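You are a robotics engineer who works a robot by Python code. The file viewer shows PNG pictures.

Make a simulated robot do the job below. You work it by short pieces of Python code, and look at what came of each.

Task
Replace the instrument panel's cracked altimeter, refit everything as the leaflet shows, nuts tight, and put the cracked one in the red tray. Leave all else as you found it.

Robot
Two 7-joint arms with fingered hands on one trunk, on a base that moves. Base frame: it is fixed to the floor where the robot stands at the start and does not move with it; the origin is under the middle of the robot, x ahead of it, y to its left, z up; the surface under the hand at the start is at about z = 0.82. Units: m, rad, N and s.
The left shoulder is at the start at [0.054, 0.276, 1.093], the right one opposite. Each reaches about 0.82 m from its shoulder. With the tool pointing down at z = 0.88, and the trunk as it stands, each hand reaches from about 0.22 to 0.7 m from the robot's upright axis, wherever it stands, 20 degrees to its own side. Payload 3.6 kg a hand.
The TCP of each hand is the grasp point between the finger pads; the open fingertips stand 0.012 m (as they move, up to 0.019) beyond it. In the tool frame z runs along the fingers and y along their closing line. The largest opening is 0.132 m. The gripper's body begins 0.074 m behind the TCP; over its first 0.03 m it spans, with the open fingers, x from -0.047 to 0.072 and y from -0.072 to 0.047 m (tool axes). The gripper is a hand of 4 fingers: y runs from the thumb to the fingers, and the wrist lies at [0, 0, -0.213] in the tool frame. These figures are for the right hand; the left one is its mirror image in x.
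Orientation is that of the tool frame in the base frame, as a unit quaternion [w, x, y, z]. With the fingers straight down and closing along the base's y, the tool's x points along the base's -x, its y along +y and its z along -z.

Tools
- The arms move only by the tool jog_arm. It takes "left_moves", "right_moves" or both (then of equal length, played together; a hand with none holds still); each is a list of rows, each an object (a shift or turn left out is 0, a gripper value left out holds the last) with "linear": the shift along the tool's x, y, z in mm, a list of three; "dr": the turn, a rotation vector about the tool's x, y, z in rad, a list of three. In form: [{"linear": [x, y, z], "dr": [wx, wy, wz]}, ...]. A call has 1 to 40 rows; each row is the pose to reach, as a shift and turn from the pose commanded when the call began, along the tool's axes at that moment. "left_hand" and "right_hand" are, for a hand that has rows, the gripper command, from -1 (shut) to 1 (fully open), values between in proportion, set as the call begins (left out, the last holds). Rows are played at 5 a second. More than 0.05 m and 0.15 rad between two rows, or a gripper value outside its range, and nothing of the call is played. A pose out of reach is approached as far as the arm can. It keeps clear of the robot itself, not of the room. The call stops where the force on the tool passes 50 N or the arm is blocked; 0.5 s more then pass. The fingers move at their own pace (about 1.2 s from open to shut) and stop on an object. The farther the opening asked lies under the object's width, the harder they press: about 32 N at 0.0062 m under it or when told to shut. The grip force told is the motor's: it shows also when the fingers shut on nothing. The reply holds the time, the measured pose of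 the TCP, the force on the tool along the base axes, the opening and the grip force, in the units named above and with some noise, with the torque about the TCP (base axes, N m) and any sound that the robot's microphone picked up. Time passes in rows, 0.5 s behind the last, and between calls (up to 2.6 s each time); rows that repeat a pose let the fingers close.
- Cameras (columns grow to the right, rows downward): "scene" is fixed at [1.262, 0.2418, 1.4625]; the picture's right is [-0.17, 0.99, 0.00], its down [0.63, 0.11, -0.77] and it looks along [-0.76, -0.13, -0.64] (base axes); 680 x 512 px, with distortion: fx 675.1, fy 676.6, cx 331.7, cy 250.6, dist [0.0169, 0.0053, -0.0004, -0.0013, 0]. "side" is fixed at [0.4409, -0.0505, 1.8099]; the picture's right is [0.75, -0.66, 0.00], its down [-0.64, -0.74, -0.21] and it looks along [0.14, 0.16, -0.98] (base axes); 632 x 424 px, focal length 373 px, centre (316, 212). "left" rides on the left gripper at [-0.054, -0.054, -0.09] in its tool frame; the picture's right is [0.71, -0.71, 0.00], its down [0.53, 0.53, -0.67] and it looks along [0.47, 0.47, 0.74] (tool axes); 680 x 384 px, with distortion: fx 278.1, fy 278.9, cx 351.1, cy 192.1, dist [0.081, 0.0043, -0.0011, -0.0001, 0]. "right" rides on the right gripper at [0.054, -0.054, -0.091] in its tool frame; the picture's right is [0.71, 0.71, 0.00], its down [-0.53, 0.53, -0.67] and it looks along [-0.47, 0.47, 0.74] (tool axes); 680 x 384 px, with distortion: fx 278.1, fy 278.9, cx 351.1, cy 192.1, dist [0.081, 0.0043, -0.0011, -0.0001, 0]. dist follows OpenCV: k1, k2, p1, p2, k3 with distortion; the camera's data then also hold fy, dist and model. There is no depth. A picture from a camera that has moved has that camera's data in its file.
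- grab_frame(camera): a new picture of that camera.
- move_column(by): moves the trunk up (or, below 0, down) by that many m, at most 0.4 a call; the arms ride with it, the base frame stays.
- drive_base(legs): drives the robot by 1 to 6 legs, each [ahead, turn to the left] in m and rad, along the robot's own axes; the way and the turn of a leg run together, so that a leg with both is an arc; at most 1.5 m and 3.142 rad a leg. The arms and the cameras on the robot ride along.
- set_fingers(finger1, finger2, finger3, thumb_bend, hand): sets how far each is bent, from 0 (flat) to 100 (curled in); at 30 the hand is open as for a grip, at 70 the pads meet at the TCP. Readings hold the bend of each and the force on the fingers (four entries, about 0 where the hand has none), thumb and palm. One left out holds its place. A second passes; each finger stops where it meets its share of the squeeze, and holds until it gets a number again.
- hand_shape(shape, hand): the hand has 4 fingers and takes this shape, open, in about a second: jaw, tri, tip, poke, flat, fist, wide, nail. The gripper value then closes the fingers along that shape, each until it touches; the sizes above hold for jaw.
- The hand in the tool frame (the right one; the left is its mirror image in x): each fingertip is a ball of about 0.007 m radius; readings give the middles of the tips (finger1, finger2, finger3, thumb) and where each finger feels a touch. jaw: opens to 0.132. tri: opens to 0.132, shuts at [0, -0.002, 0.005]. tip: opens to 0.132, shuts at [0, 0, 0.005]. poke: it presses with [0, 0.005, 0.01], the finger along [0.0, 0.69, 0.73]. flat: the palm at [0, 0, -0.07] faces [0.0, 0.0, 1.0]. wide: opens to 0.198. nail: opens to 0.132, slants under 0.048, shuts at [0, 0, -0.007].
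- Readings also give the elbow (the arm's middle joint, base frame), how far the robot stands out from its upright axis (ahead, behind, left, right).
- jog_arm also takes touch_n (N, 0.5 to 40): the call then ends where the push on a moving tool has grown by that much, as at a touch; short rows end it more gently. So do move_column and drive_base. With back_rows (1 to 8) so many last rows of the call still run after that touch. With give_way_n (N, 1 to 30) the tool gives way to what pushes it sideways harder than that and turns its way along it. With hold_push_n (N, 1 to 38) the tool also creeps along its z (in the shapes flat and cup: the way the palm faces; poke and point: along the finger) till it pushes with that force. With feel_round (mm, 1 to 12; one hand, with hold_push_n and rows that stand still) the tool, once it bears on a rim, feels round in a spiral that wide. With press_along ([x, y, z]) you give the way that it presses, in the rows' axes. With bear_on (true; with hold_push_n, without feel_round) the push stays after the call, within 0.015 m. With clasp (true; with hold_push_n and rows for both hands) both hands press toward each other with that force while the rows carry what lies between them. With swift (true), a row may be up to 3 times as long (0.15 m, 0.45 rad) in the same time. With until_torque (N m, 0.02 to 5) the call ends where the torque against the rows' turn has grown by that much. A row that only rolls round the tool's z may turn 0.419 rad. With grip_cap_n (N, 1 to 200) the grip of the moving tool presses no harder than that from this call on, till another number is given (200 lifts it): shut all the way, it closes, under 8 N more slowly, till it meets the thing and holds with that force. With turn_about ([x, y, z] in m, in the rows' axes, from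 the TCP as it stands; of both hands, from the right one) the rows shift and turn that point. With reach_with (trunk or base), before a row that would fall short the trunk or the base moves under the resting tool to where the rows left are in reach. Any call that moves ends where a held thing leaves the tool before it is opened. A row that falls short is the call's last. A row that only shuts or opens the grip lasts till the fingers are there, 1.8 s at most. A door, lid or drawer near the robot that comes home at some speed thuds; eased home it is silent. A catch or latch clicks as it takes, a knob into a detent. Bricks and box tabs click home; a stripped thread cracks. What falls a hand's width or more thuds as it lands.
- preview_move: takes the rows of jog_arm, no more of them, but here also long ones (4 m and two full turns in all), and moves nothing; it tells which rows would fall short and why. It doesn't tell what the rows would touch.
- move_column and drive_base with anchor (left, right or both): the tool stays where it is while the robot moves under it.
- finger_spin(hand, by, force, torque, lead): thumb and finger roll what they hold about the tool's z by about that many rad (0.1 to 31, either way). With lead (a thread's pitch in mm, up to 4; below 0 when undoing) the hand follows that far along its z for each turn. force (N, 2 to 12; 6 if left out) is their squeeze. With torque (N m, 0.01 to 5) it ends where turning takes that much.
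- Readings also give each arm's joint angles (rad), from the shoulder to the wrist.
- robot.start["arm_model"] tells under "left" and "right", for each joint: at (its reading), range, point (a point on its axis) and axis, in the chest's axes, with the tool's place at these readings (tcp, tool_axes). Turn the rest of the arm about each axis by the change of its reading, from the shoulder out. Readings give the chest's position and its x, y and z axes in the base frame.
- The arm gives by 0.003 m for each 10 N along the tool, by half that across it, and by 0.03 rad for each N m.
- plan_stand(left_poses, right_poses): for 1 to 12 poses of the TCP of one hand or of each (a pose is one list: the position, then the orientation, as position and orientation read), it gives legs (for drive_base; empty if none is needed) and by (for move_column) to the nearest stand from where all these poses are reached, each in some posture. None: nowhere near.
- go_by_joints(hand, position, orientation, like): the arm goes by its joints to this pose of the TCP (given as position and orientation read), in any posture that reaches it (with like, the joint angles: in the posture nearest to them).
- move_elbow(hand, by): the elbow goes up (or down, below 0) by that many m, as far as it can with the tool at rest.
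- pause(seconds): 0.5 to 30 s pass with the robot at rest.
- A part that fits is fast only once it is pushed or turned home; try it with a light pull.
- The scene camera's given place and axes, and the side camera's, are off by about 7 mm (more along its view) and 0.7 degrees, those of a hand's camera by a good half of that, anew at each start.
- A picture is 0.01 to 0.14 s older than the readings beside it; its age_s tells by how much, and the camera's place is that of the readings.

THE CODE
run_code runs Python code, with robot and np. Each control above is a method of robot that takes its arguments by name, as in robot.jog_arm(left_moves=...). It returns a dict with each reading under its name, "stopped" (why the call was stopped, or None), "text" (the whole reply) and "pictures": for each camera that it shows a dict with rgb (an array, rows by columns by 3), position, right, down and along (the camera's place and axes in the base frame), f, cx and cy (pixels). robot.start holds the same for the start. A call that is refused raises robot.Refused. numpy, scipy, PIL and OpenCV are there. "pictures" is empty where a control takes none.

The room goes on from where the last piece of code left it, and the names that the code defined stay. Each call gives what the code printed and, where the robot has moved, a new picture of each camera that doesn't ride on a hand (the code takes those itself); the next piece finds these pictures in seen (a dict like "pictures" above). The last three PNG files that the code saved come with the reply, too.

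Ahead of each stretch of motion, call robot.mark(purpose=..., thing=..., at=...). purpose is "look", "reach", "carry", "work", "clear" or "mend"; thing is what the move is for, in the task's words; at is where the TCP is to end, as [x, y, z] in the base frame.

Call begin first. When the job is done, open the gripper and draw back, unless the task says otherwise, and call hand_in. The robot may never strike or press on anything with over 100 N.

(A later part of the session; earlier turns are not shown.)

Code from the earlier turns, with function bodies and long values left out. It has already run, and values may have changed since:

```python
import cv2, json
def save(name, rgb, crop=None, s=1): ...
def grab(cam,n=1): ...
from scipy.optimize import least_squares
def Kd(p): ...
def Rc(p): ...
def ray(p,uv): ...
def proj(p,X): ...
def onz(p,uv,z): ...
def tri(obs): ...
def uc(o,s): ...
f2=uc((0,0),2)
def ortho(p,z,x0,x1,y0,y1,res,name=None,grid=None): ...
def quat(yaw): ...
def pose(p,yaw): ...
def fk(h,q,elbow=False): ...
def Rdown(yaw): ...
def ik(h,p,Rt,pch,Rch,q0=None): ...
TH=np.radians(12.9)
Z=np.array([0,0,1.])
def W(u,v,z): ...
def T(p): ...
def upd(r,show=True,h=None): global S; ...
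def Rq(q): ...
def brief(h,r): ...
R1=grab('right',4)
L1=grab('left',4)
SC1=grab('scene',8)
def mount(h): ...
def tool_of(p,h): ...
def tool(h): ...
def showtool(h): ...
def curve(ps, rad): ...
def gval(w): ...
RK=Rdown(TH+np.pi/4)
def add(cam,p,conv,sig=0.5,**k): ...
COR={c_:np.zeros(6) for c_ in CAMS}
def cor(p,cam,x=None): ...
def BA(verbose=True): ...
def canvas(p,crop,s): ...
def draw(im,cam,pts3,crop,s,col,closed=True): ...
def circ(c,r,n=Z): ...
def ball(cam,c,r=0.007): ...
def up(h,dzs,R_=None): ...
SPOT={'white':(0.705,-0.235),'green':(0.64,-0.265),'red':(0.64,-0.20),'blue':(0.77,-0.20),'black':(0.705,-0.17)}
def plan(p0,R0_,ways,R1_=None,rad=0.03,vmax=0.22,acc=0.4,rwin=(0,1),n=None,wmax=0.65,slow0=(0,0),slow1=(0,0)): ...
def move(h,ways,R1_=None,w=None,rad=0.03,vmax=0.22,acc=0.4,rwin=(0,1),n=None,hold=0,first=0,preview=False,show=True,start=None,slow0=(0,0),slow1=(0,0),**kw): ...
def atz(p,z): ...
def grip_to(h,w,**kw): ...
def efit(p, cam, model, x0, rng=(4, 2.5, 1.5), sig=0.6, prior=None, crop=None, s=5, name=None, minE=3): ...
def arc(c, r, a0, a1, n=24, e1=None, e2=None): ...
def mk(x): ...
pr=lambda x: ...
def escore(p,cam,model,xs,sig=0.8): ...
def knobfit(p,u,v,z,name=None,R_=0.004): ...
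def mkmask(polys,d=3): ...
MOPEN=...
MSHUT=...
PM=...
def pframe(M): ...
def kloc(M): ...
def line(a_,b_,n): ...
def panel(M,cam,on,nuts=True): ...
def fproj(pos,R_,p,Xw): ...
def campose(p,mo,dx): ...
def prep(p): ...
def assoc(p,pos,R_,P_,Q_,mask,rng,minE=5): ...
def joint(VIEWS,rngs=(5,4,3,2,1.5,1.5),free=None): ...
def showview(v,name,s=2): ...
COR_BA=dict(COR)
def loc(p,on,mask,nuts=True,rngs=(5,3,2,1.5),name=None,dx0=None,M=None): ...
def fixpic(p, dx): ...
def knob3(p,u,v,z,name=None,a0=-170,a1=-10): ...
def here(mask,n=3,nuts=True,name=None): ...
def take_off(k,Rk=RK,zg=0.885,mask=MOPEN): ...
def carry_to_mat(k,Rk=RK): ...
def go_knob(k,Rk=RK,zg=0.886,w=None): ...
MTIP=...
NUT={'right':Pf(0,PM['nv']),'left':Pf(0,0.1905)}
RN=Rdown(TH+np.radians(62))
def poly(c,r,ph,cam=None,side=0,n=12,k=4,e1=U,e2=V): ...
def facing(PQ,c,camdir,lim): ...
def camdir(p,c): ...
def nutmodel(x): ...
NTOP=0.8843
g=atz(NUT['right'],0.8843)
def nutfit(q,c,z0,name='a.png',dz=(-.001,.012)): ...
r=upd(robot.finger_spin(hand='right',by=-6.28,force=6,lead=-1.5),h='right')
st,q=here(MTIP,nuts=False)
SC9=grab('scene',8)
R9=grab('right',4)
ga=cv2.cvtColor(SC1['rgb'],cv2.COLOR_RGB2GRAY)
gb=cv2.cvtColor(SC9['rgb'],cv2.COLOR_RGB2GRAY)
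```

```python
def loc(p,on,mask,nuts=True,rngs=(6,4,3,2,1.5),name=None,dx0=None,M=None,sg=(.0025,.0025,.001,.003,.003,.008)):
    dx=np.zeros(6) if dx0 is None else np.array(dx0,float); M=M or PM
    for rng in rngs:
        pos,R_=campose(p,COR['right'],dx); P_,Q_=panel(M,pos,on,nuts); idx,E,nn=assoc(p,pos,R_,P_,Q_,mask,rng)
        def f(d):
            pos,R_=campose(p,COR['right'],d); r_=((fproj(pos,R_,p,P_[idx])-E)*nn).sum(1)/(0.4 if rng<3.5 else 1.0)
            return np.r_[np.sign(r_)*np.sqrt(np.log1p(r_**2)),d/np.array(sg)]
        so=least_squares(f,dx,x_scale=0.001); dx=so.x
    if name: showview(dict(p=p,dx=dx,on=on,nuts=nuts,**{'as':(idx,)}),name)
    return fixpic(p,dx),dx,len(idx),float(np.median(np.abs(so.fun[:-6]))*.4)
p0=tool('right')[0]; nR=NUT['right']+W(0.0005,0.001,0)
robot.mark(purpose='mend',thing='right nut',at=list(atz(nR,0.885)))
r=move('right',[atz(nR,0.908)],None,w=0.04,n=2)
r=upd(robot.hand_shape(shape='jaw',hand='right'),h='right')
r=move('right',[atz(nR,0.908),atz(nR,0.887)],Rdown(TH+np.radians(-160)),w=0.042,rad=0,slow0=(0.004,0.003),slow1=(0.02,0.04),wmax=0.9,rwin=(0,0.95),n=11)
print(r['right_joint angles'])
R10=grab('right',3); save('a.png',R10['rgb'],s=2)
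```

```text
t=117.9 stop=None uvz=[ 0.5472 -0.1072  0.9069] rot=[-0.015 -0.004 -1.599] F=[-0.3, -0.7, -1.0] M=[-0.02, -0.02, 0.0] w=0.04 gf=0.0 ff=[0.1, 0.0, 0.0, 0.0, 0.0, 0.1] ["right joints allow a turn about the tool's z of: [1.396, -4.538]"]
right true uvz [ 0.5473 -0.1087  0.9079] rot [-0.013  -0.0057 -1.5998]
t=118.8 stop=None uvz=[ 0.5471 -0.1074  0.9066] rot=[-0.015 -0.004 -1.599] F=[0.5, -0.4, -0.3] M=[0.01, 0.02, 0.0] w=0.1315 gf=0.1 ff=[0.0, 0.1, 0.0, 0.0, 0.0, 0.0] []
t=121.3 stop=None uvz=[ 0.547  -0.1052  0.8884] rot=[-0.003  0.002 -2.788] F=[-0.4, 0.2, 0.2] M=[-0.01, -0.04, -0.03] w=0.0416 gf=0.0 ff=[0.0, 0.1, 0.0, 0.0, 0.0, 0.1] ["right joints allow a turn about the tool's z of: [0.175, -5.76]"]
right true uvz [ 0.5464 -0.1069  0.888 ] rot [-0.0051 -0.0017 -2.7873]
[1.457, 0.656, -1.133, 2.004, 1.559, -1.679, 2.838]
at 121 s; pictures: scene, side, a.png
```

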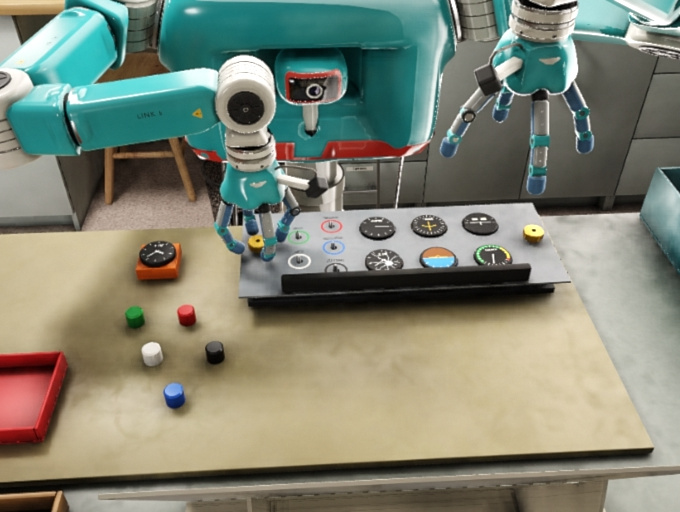

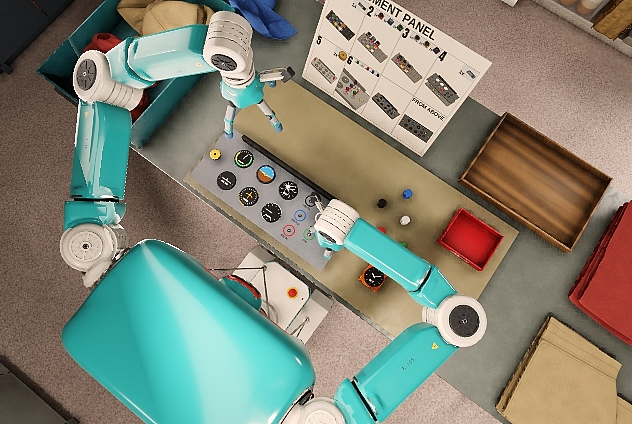

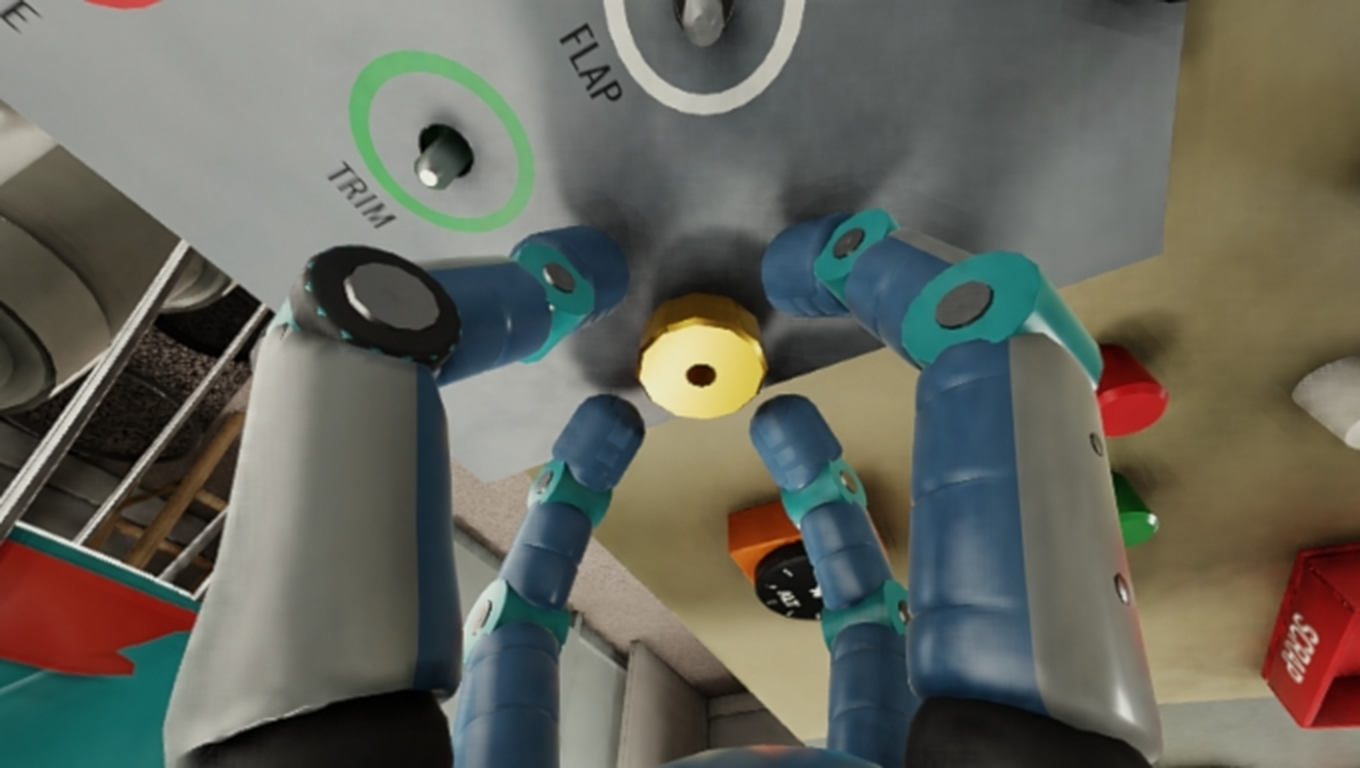

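```python
def nut3(q,cam,c,name='a.png',R_=0.004,zs=(-.002,0,.002),zfix=None):
    c0=T(c)
    def m(x):
        c=W(*x[:3]); return [poly(c,.0131,x[3]),arc(c,.00305,0,340,18)]
    def m0(x):
        c=W(*x[:3]); return [arc(c,.0128,0,350,24),arc(c,.00305,0,340,18)]
    xs=[(c0[0]+i,c0[1]+j,c0[2]) for i in np.arange(-R_,R_+1e-6,.0005) for j in np.arange(-R_,R_+1e-6,.0005)]
    x0=np.array(xs[int(np.argmax(escore(q,cam,m0,xs)))]); v=x0-T(np.array(cor(q,cam)['position'])); v/=-v[2]
    xs=[tuple(x0-v*dz)+(ph,) for dz in ([0] if zfix else np.arange(-.004,.0041,.001)) for ph in np.arange(0,.52,.065)]
    x0=xs[int(np.argmax(escore(q,cam,m,xs)))]
    x,e=efit(q,cam,m,x0,rng=(2,1.5,1.5),name=name,prior=(lambda x:[(x[2]-c0[2])*1e5]) if zfix else None)[:2]; print('  nut',x[:3]*1000,'phase',round(x[3],3),round(e,2)); return x
q,dx,n_,e=loc(R10,[],MOPEN|MTIP,nuts=False,name='b.png'); st=tool_of(q,'right'); print(T(st[0])*1000,dx*1000,n_,e)
x=nut3(q,'right',atz(NUT['right'],0.8855))
```

```text
[ 547.0667 -107.3535  886.7783] [  1.7545  -0.9717  -1.2029   2.3537   4.4453 -10.7329] 97 0.12172814748796182
  nut [ 546.5808 -109.4018  885.4459] phase 0.149 0.11
at 121 s; pictures: b.png, a.png
```

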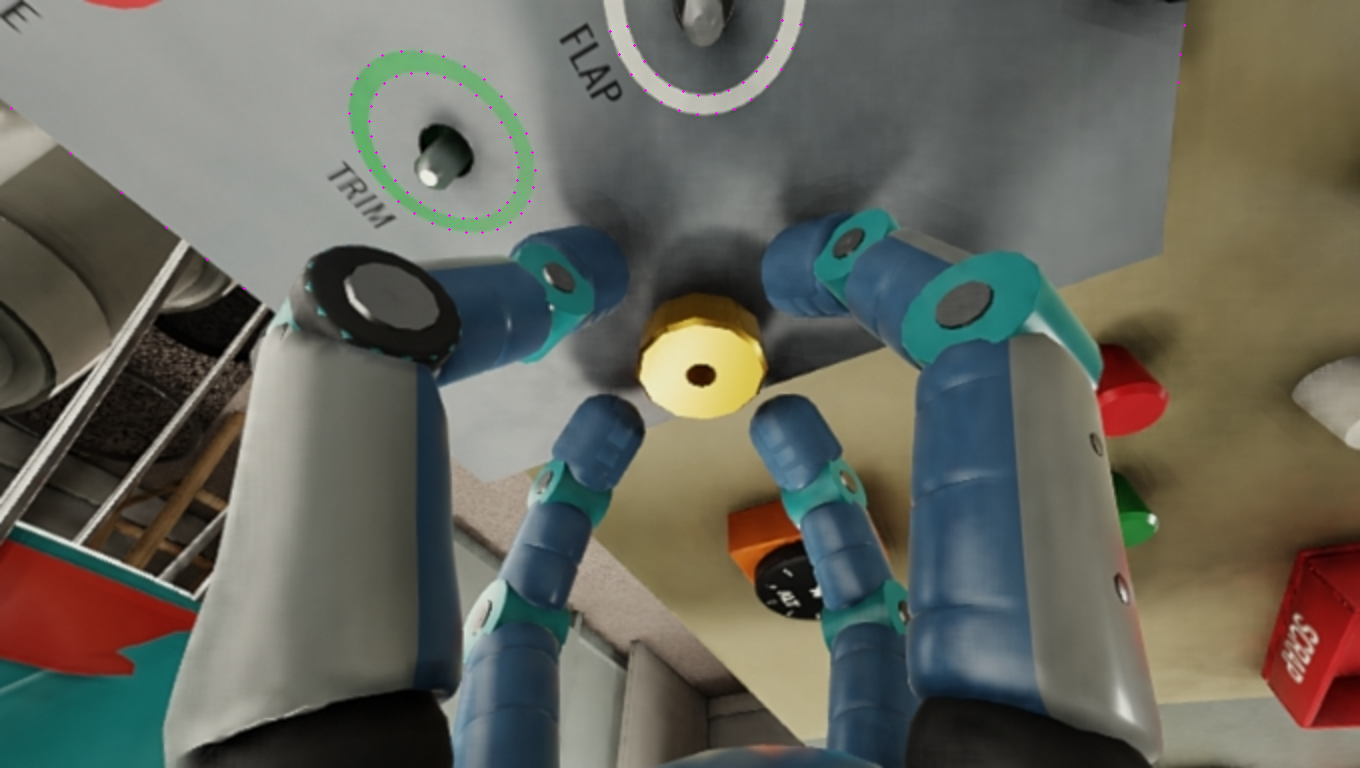

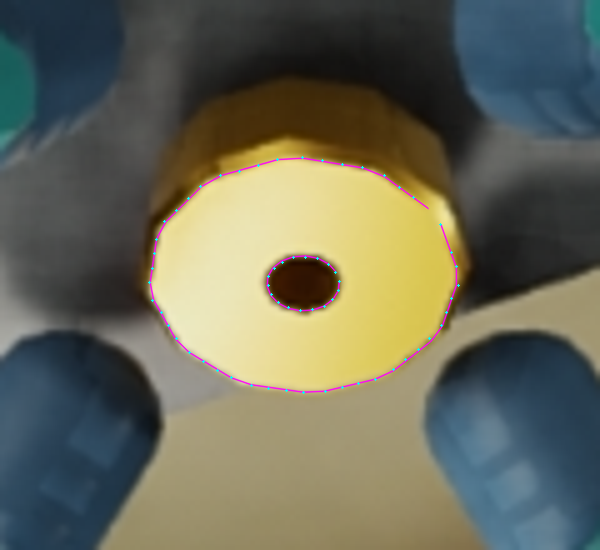

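```python
def roll_rows(ang,dz_mm,extra=0,hold=0,step=0.41,shift=(0,0,0)):
    # turn about tool z by ang, going dz_mm along tool z; eased at both ends
    N=int(np.ceil(abs(ang)/step))+1; w=np.ones(N); w[0]=w[-1]=0.5; f=np.cumsum(w)/w.sum(); sh=np.array(shift,float)
    rows=[{'linear':[float(v) for v in sh*min(1,2*t)+np.array([0,0,dz_mm*t+extra*max(0,(t-.7)/.3)])],'dr':[0,0,float(ang*t)]} for t in f]
    return rows+[rows[-1]]*hold
ZERO=[{'linear':[0,0,0]}]
def jog(h,rows,w=None,show=True,**kw):
    a_={h+'_moves':rows}
    if w is not None: a_[h+'_hand']=gval(w)
    r=upd(robot.jog_arm(**a_,**kw),show,h)
    if show: print('   q7',r[h+'_joint angles'][6],'meanF',r.get(h+'_mean force'))
    return r
robot.mark(purpose='work',thing='right nut',at=list(atz(nR,0.886)))
r=move('right',[W(*x[:3])+Z*0.0002],Rdown(TH+np.radians(-160)),w=0,n=1,hold=3,start=st,grip_cap_n=15); print(r.get('right_touch'))
r=jog('right',roll_rows(-5.6,-0.9,extra=-1.0,hold=2),until_torque=0.4); print(r.get('right_touch'))
st,q=here(MOPEN|MSHUT,nuts=False); x=nut3(q,'right',W(*x[:3])+Z*.001)
```

```text
t=122.6 stop=None uvz=[ 0.5481 -0.1087  0.8855] rot=[ 0.008  0.001 -2.786] F=[0.2, 0.9, 0.2] M=[0.0, -0.03, 0.04] w=0.0219 gf=10.8 ff=[10.1, 10.0, 9.9, 0.0, 10.0, 0.1] ["right joints allow a turn about the tool's z of: [0.175, -5.76]"]
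right true uvz [ 0.5463 -0.1088  0.8857] rot [ 0.0085 -0.0024 -2.7872]
[[0.0133, 0.0001, 0.0052], [-0.0001, 0.0139, 0.0041], [-0.0129, -0.0002, 0.005], [0.0003, -0.0138, 0.0049]]
t=126.5 stop=None uvz=[ 0.5477 -0.1082  0.8862] rot=[-0.009 -0.001  2.816] F=[-0.5, 0.0, -3.1] M=[-0.01, 0.01, -0.01] w=0.0229 gf=15.5 ff=[12.8, 12.7, 11.7, 0.0, 12.8, 0.0] ["right joints allow a turn about the tool's z of: [5.76, -0.175]"]
   q7 -2.765 meanF [0.0, 0.41, -1.95]
[[0.0145, 0.0002, 0.0051], [0.0, 0.0142, 0.0054], [-0.0144, 0.0004, 0.0052], [0.0006, -0.0141, 0.0051]]
  located [ 547.1048 -109.7326  886.1688] rot [-0.0038  0.0023  2.8092] dx [ 1.2561 -1.2539  0.3134 -0.2319  0.9725 -8.0765] 154 0.12
  nut [ 546.9218 -109.1988  886.9689] phase 0.493 0.13
at 126 s; pictures: scene, side, a.png
```

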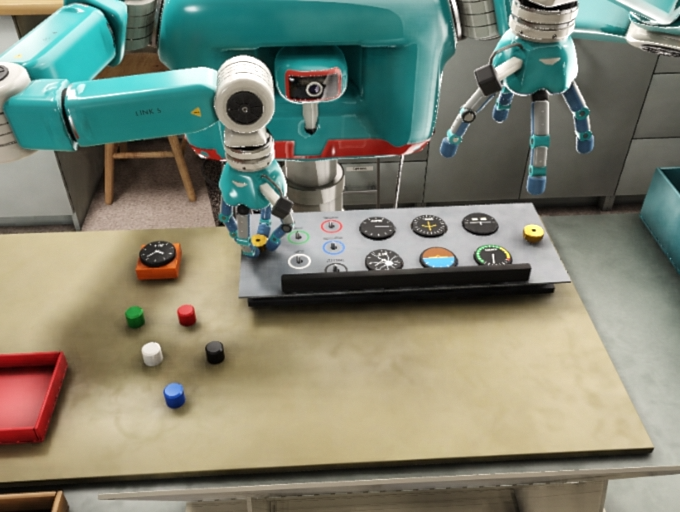

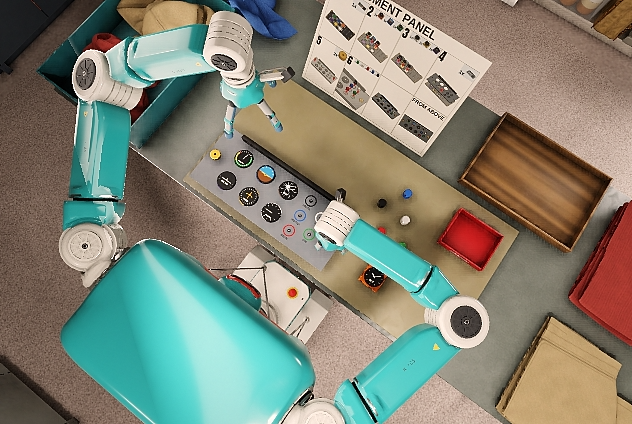

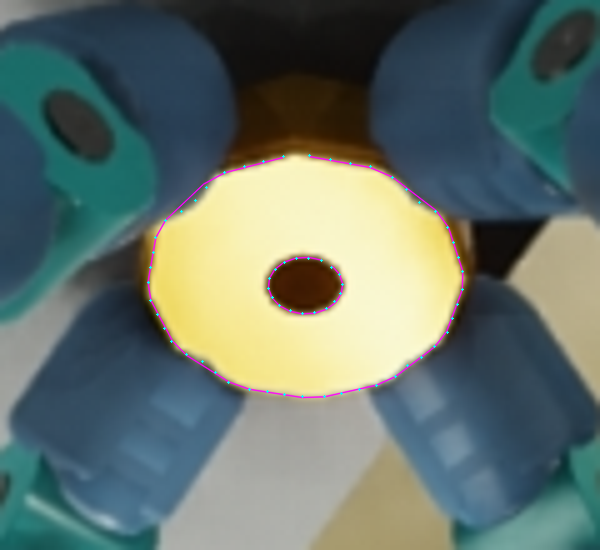

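```python
def nutrel(h,guess_dz=0.0,name='a.png'):
    # nut top centre in the tool frame (mm), from the hand picture alone
    p=grab(h,2); pt,Rt=tool_of(p,h); x=nut3(p,h,pt+Z*guess_dz,name=name,R_=0.003); return Rt.T@(W(*x[:3])-pt)*1000,x
def undo_stroke(h,ang=5.65,lead=1.0,pull=1.2,locate=True):
    jog(h,ZERO,w=0.036,show=False)
    d,x=nutrel(h); print('  nut in tool',d)
    sh=np.array([d[0],d[1],d[2]-0.3]); sh[:2]*=np.hypot(d[0],d[1])>0.6
    r=jog(h,roll_rows(ang,0,shift=sh),show=False); assert r['stopped'] is None,r['stopped']
    r=jog(h,ZERO+roll_rows(-ang,-lead*ang/6.283,extra=-pull,hold=3),w=0,until_torque=0.4)
    assert r['stopped'] is None,r['stopped']
    if locate and h=='right':
        st,q=here(MOPEN|MSHUT,nuts=False); nut3(q,'right',st[0],R_=0.003)
    return r
for i in range(2):
    r=undo_stroke('right',lead=1.2)
    if r['right_mean force'][2]>-1.0: print('free?'); break
```

```text
nut [ 546.6965 -108.3828  887.0721] phase 0.497 0.09
  nut in tool [-0.3685 -0.0452  0.8629]
t=135.6 stop=None uvz=[ 0.5479 -0.1085  0.8875] rot=[-0.005 -0.003  2.818] F=[0.0, -0.1, -5.4] M=[0.03, -0.01, 0.01] w=0.0226 gf=15.7 ff=[13.2, 13.6, 12.4, 0.0, 13.4, 0.1] ["right joints allow a turn about the tool's z of: [5.76, -0.175]"]
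   q7 -2.766 meanF [-0.49, -0.04, -6.08]
  located [ 546.9077 -109.9185  887.157 ] rot [-0.0022  0.0002  2.8091] dx [ 0.4184 -1.4536 -0.5683 -0.9295  1.1723 -9.0933] 153 0.12
  nut [ 546.8273 -109.2597  887.7568] phase 0.414 0.12
  nut [ 546.6602 -108.3896  888.0162] phase 0.412 0.11
  nut in tool [-0.3392 -0.3276 -0.0808]
t=145.2 stop=None uvz=[ 0.5486 -0.1086  0.8909] rot=[-0.012  0.002  2.814] F=[0.0, 0.0, -4.7] M=[0.02, -0.03, -0.04] w=0.0229 gf=14.7 ff=[14.0, 14.6, 14.0, 0.1, 13.6, 0.0] ["right joints allow a turn about the tool's z of: [5.76, -0.175]"]
   q7 -2.763 meanF [0.24, -0.61, -3.84]
  located [ 547.3431 -109.8618  890.564 ] rot [-0.0085  0.0038  2.8059] dx [ 0.8982 -2.5263  0.4163  0.5836  0.2424 -7.6775] 161 0.12
  nut [ 546.6634 -109.3983  888.3994] phase 0.204 0.17
at 145 s; pictures: scene, side, a.png
```

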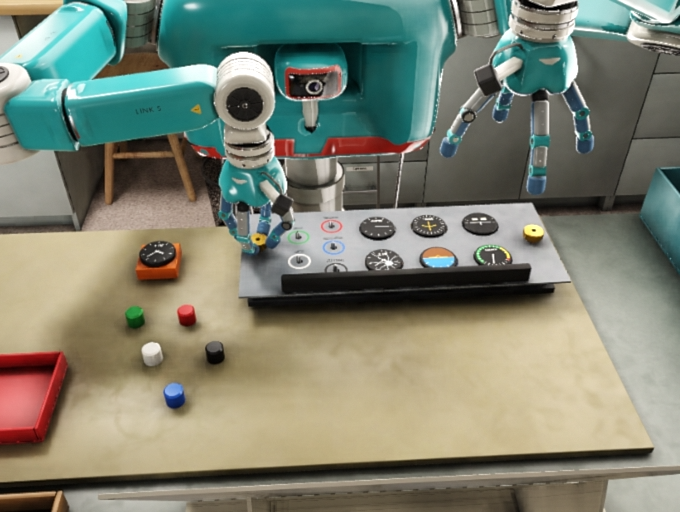

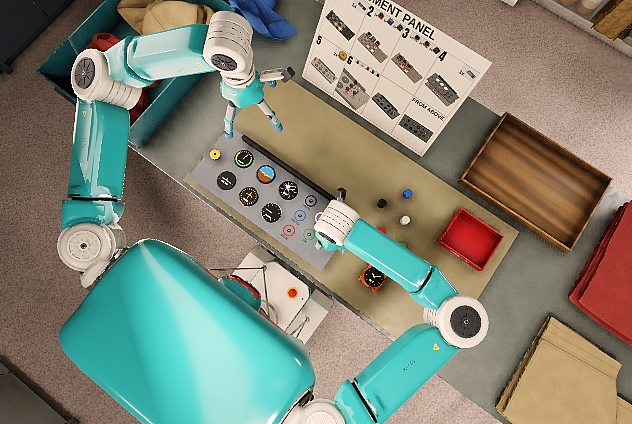

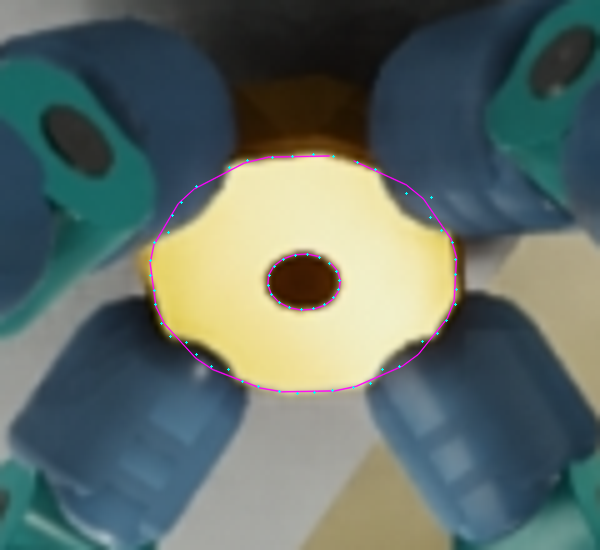

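```python
def undo_stroke(h,ang=5.65,lead=1.0,pull=1.0,locate=True,low=0.7):
    jog(h,ZERO,w=0.036,show=False)
    d,x=nutrel(h); print('  nut in tool',d)
    sh=np.array([d[0],d[1],d[2]+low]); sh[:2]*=np.hypot(d[0],d[1])>0.6
    r=jog(h,roll_rows(ang,0,shift=sh),show=False); assert r['stopped'] is None,r['stopped']
    r=jog(h,ZERO+roll_rows(-ang,-lead*ang/6.283,extra=-pull,hold=3),w=0,until_torque=0.4)
    assert r['stopped'] is None,r['stopped']
    if locate and h=='right':
        st,q=here(MOPEN|MSHUT,nuts=False); nut3(q,'right',st[0]+Z*.001,R_=0.003)
    return r
for i in range(3):
    r=undo_stroke('right')
    if r['right_mean force'][2]>-1.2: print('free?'); break
```

```text
nut [ 546.2391 -108.1638  889.1165] phase 0.343 0.11
  nut in tool [-0.7144  0.0335  3.3245]
t=154.3 stop=None uvz=[ 0.5474 -0.1083  0.8888] rot=[-0.005 -0.006  2.816] F=[1.7, -0.1, 0.5] M=[0.01, -0.02, 0.0] w=0.024 gf=14.5 ff=[14.3, 13.7, 13.2, 0.1, 12.5, 0.0] ["right joints allow a turn about the tool's z of: [5.76, -0.175]"]
   q7 -2.765 meanF [0.81, -0.25, -0.33]
  located [ 549.2682 -106.7513  888.5001] rot [-0.0038 -0.0009  2.8409] dx [ 2.553   2.3636 -0.6263 -1.9727  0.7936 25.6295] 97 0.22
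  nut [ 548.9752 -106.9353  889.5618] phase 0.336 0.13
free?
at 154 s; pictures: scene, side, a.png
```

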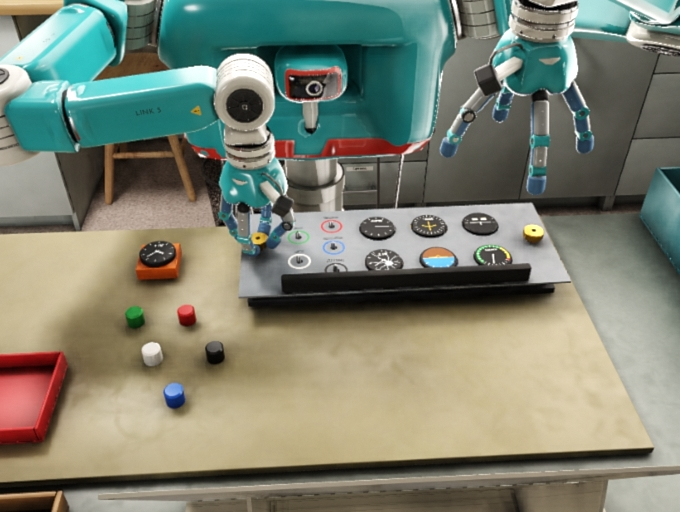

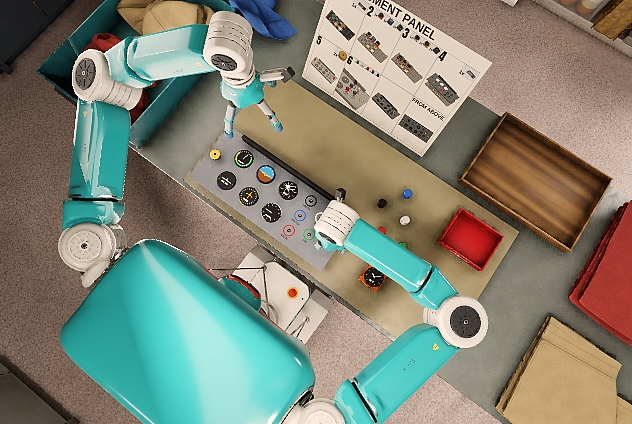

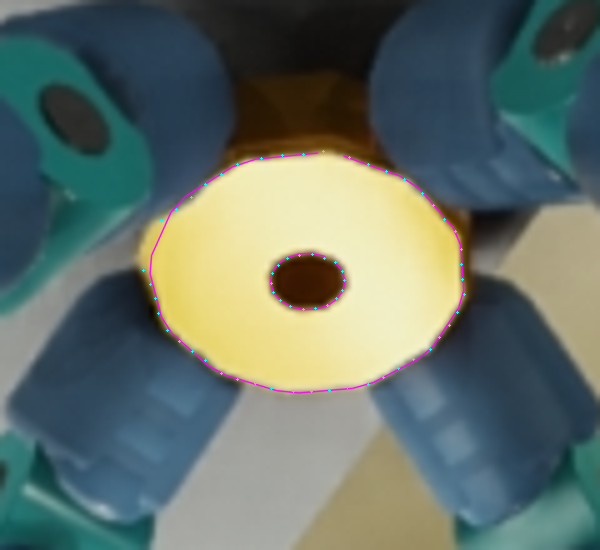

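```python
Rb=grab('right',3); save('b.png',Rb['rgb'],s=2)
r=jog('right',[{'linear':[0,0,-d]} for d in (1,2,3,4.5,6.5,9,12,15,18)],touch_n=2.5); showtool('right'); print(r.get('right_touch'))
R11=grab('right',3); save('a.png',R11['rgb'],s=2)
```

```text
t=156.6 stop=None uvz=[ 0.5457 -0.1077  0.9081] rot=[-0.003 -0.003  2.814] F=[-0.7, 0.2, 0.2] M=[0.02, 0.01, 0.04] w=0.024 gf=15.0 ff=[14.0, 13.7, 13.5, 0.1, 12.6, 0.0] ["right joints allow a turn about the tool's z of: [5.76, -0.175]"]
   q7 -2.758 meanF None
right true uvz [ 0.5449 -0.108   0.9087] rot [-0.0037 -0.0032  2.8141]
[[0.0137, -0.0008, 0.0047], [0.0006, 0.0135, 0.0046], [-0.0128, 0.0, 0.0048], [-0.0015, -0.0123, 0.0035]]
at 157 s; pictures: scene, side, b.png, a.png
```

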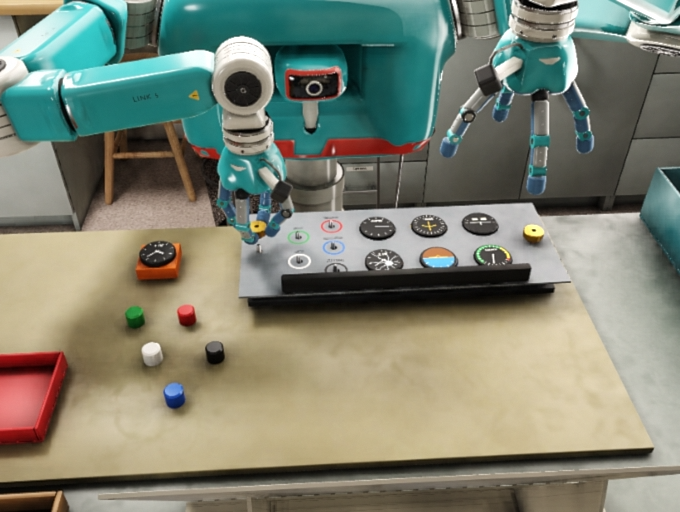

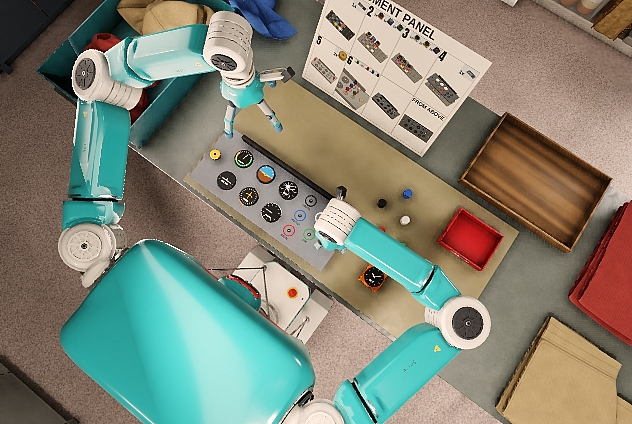

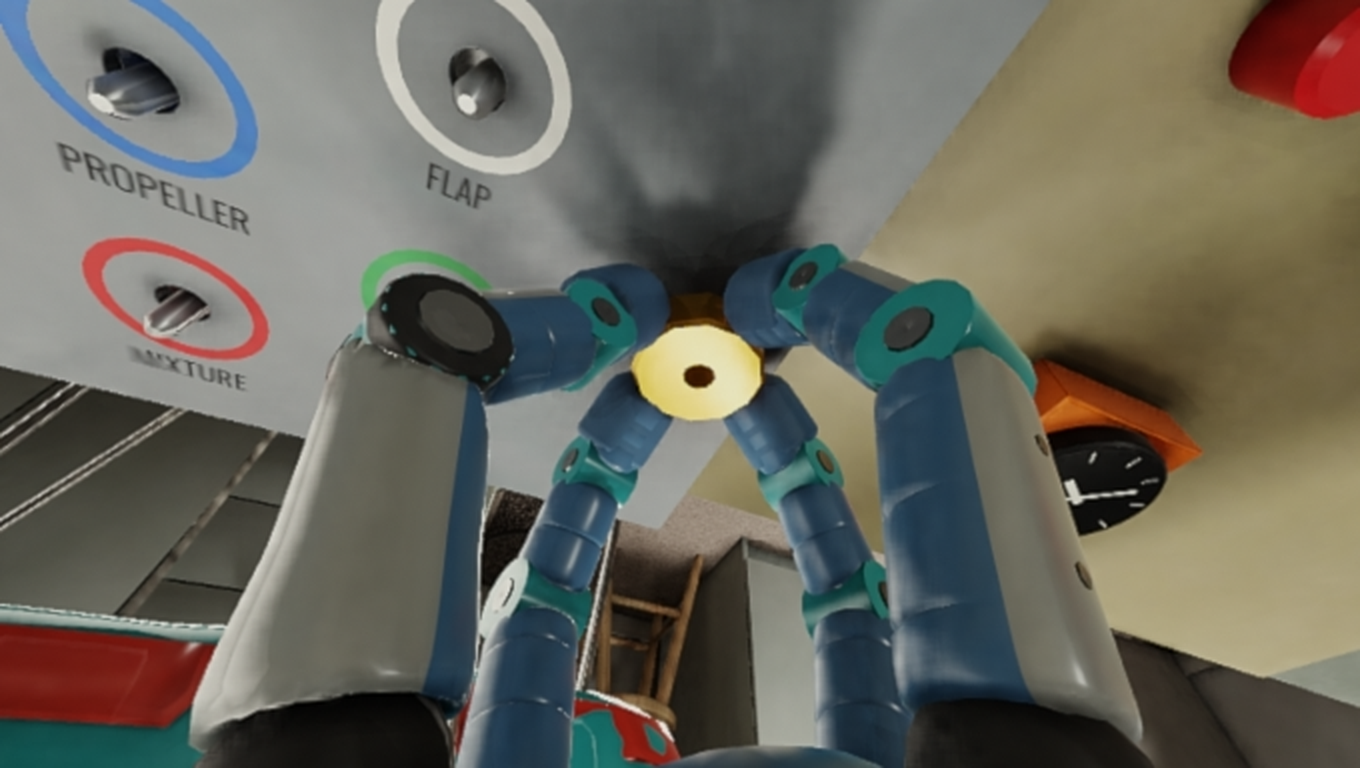

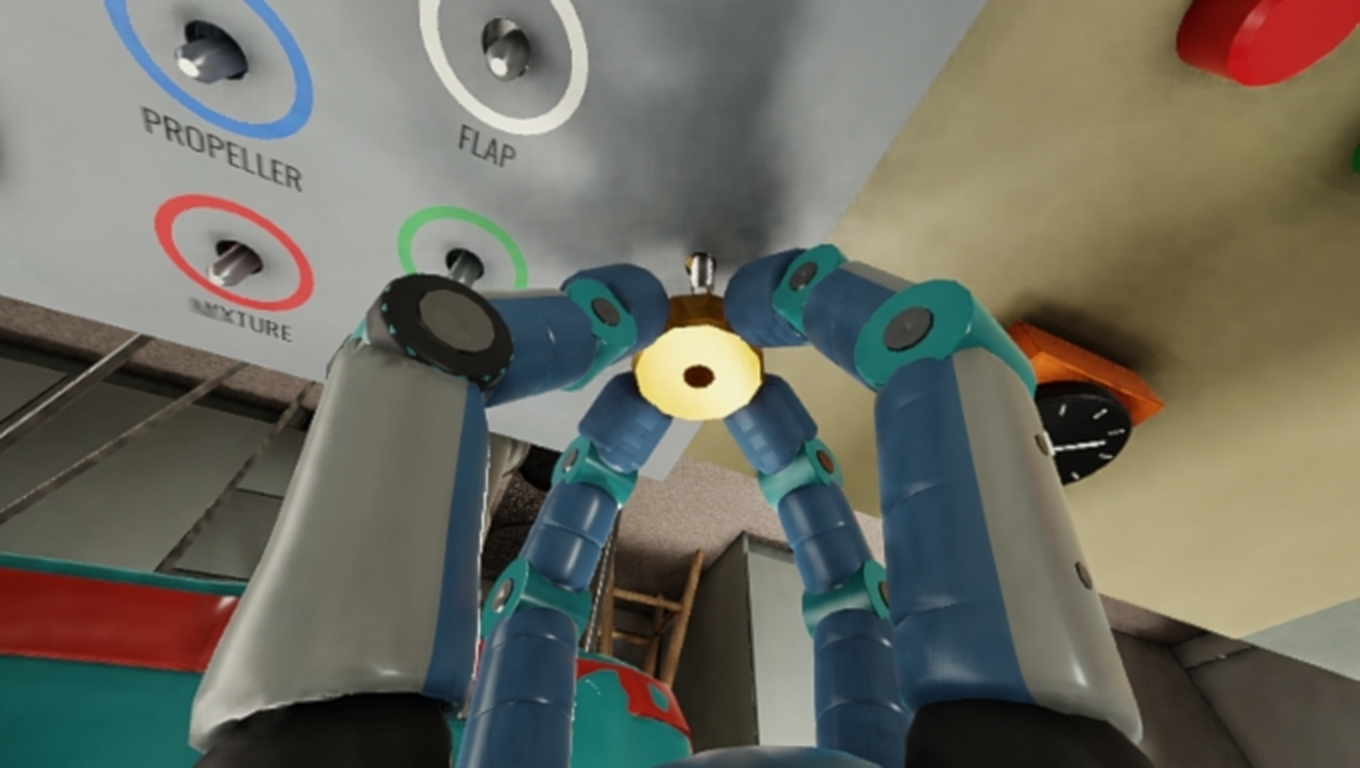

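```python
gR=[(307,97),(288,268),(1065,99),(1082,270),(470,552),(452,654),(926,553),(938,657)]
gL=[(1024,105),(1021,268),(297,99),(271,264),(884,547),(893,650),(455,548),(432,650)]
def tiles(p,gs):
    out=[]
    for i,(x_,y_) in enumerate(gs):
        hw=32 if i<4 else 16; cx,cy=x_//2,y_//2; s_=160/hw
        cv=canvas(p,(cx-hw,cy-hw,cx+hw,cy+hw),s_)
        for k in range(0,320,40): cv[k,:4]=255; cv[:4,k]=255
        cv[160,156:165]=(255,0,0); cv[156:165,160]=(255,0,0); out.append(cv)
    return np.vstack([np.hstack(out[:4]),np.hstack(out[4:])])
save('a.png',tiles(R1,gR)); save('b.png',tiles(L1,gL))
```

```text
at 157 s; pictures: a.png, b.png
```

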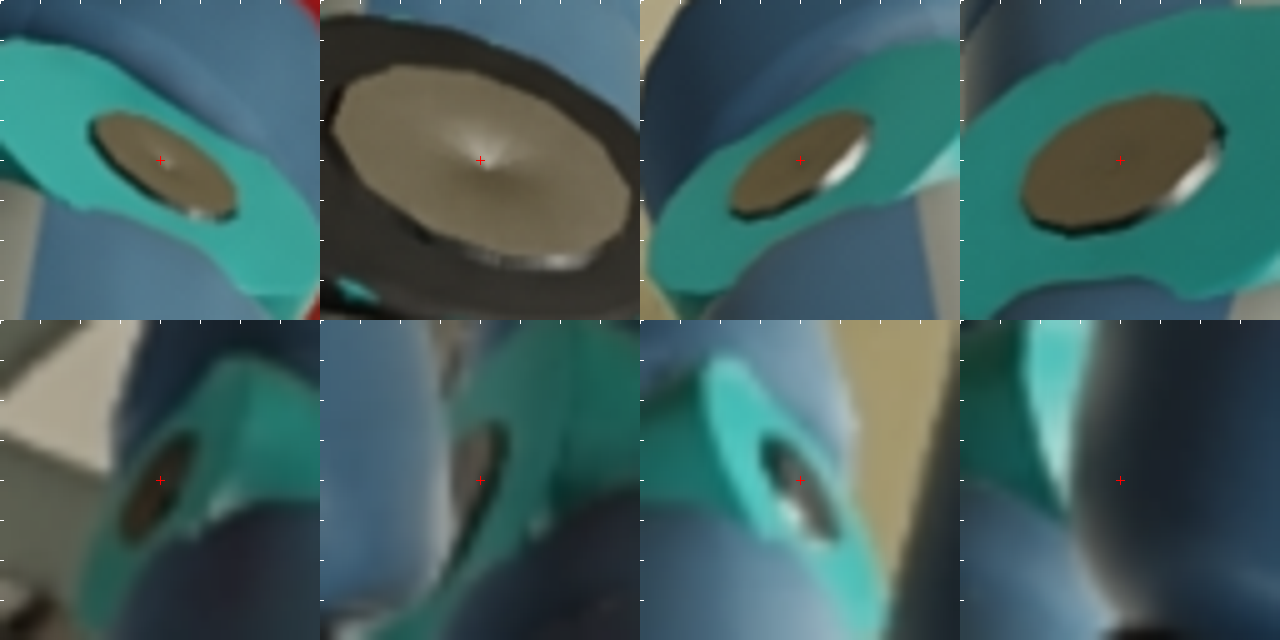

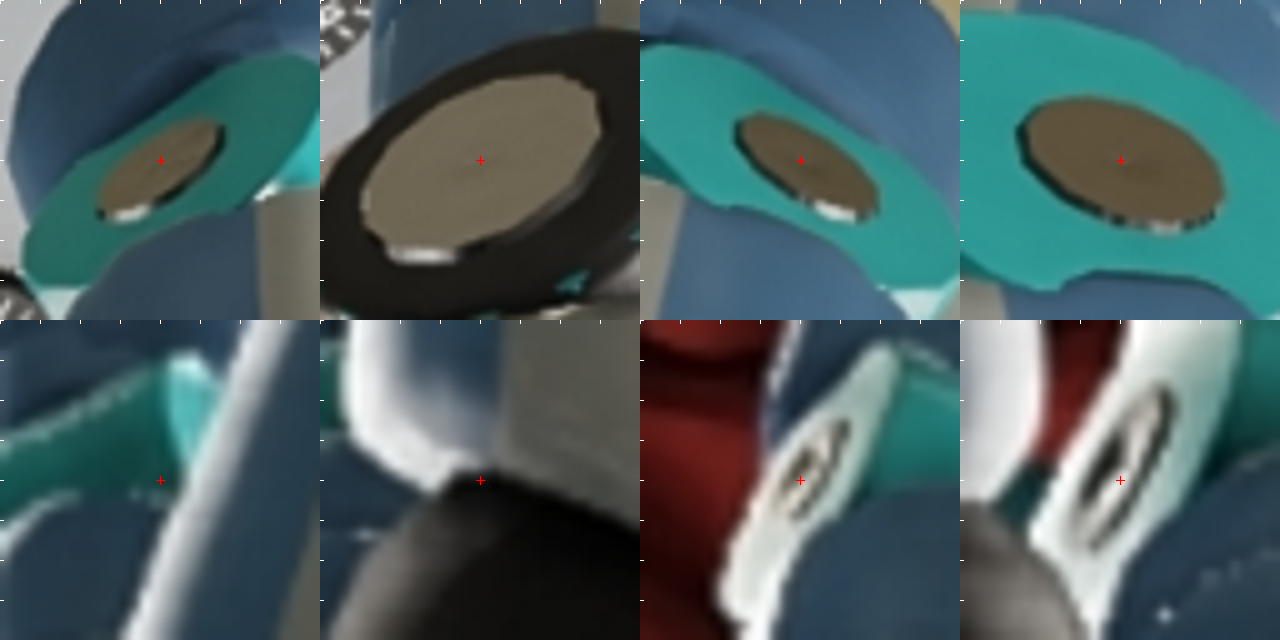

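```python
def tp(gs,i,X_,Y_):
    hw=32 if i<4 else 16; s_=160/hw; return np.array([gs[i][0]//2-hw+(X_%320)/s_-.5,gs[i][1]//2-hw+(Y_%320)/s_-.5])
pr_=[(tp(gR,0,164,165),0,.0075),(tp(gR,1,482,166),0,.0085),(tp(gR,2,801,166),1,-.007),(tp(gR,3,1123,165),1,-.0075),(tp(gR,6,800,490),0,.007),(np.array(f2(505,484)),1,0),(np.array(f2(889,484)),0,0)]
pl_=[tp(gL,0,161,169),tp(gL,1,482,168),tp(gL,2,807,166),tp(gL,3,1120,165),tp(gL,6,810,470),np.array(f2(870,478)),np.array(f2(492,478))]
pt,Rt=tool_of(R1,'right'); P3=[]
for uv,ax,val in pr_:
    o,v=ray(cor(R1,'right'),uv); o=Rt.T@(o-pt); v=Rt.T@v; P3.append(o+v*(val-o[ax])/v[ax])
P3=np.array(P3); print(P3)
pt,Rt=tool_of(L1,'left'); PL=pt+(P3*[-1,1,1])@Rt.T
def f(x): return np.r_[((proj(cor(L1,'left',x),PL)-np.array(pl_))/np.array([1.2,1.5,1.2,1.5,1,1.2,1.2])[:,None]).ravel(),x[:3]/.004,(x[3:]-COR_BA['left'][3:])/.004]
so=least_squares(f,COR_BA['left'],x_scale=.001); print(so.x,so.fun.round(1)); COR['left']=so.x
def rows_for(h,ways,R1_,n=None,start=None,**k):
    p0,R0_=tool(h) if start is None else start; return plan(p0,R0_,ways,R1_,n=n,**k)
def move2(L_,R__,wl=None,wr=None,**kw):
    n=max(len(rows_for('left',*L_[:2],**L_[2])),len(rows_for('right',*R__[:2],**R__[2])))
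    a_=dict(left_moves=rows_for('left',*L_[:2],n=n,**L_[2]),right_moves=rows_for('right',*R__[:2],n=n,**R__[2]))
    if wl is not None: a_['left_hand']=gval(wl)
    if wr is not None: a_['right_hand']=gval(wr)
    r=upd(robot.jog_arm(**a_,**kw),h='left'); brief('right',r); return r
SPOT['nutR']=(0.60,-0.335)
p0=tool('right')[0]; gL_=W(0.5455,0.2745,0.905); RLS=Rdown(TH-2.33)
robot.mark(purpose='carry',thing='right nut',at=list(W(*SPOT['nutR'],0.848)))
r=move2(([atz(gL_,0.97),gL_],RLS,dict(rad=0.05,wmax=0.74,slow1=(0.015,0.06))),
        ([atz(p0,0.92),W(*SPOT['nutR'],0.92),W(*SPOT['nutR'],0.8535)],RK,dict(rad=[0.012,0.04],wmax=0.74,slow1=(0.01,0.05))),wl=0.042)
print(r['left_joint angles'])
r=jog('right',up('right',-np.arange(1.5,12,1.5)),touch_n=1.5); showtool('right')
L2=grab('left',3); save('a.png',L2['rgb'],s=2); save('b.png',grab('right',2)['rgb'],(250,90,450,270),4)
```

```text
[[ 0.0075 -0.0692 -0.0161]
 [ 0.0085 -0.0587 -0.0422]
 [ 0.0683 -0.007  -0.0144]
 [ 0.0584 -0.0075 -0.0412]
 [ 0.007   0.0668 -0.0153]
 [-0.0824  0.      0.0176]
 [-0.      0.0755  0.0136]]
[ 0.0046  0.0005  0.0006 -0.0005  0.011  -0.0047] [-0.5 -0.1  0.  -0.1 -0.2  0.  -0.2  0.2 -0.5 -0.2  1.6  0.1  1.6 -0.   1.1  0.1  0.1 -0.1  1.6 -0.8]
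t=161.7 stop=None uvz=[0.5441 0.2725 0.9055] rot=[-0.002 -0.005 -2.324] F=[-0.2, -0.2, 0.9] M=[-0.03, -0.01, 0.02] w=0.0416 gf=0.1 ff=[0.1, 0.0, 0.0, 0.0, 0.0, 0.0] ["left joints allow a turn about the tool's z of: [0.175, -5.76]", "right joints allow a turn about the tool's z of: [4.363, -1.571]"]
t=161.7 stop=None uvz=[ 0.6016 -0.3348  0.8521] rot=[-0.004 -0.     0.784] F=[-0.3, -0.5, -0.5] M=[-0.01, 0.04, -0.04] w=0.0242 gf=14.2 ff=[14.0, 13.3, 13.7, 0.0, 13.2, 0.0] ["left joints allow a turn about the tool's z of: [0.175, -5.76]", "right joints allow a turn about the tool's z of: [4.363, -1.571]"]
[1.213, 1.424, -1.004, 2.248, -1.452, 1.557, -2.784]
t=163.1 stop=stopped in row 5 (right hand): the force on the tool changed by as much as was asked; the commanded pose now lies on the row's line, as far along as the tool got uvz=[ 0.6007 -0.3331  0.8487] rot=[-0.004 -0.     0.784] F=[-0.2, 0.7, -0.1] M=[-0.01, 0.02, 0.0] w=0.0242 gf=15.2 ff=[14.1, 13.3, 14.1, 0.0, 13.3, 0.0] ["right joints allow a turn about the tool's z of: [4.363, -1.571]", "stopped in row 5 (right hand): the force on the tool changed by as much as was asked; the commanded pose now lies on the row's line, as far along as the tool got"]
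   q7 -1.368 meanF None
right true uvz [ 0.6021 -0.3345  0.8496] rot [-0.0006 -0.0007  0.7827]
at 163 s; pictures: scene, side, a.png, b.png
```

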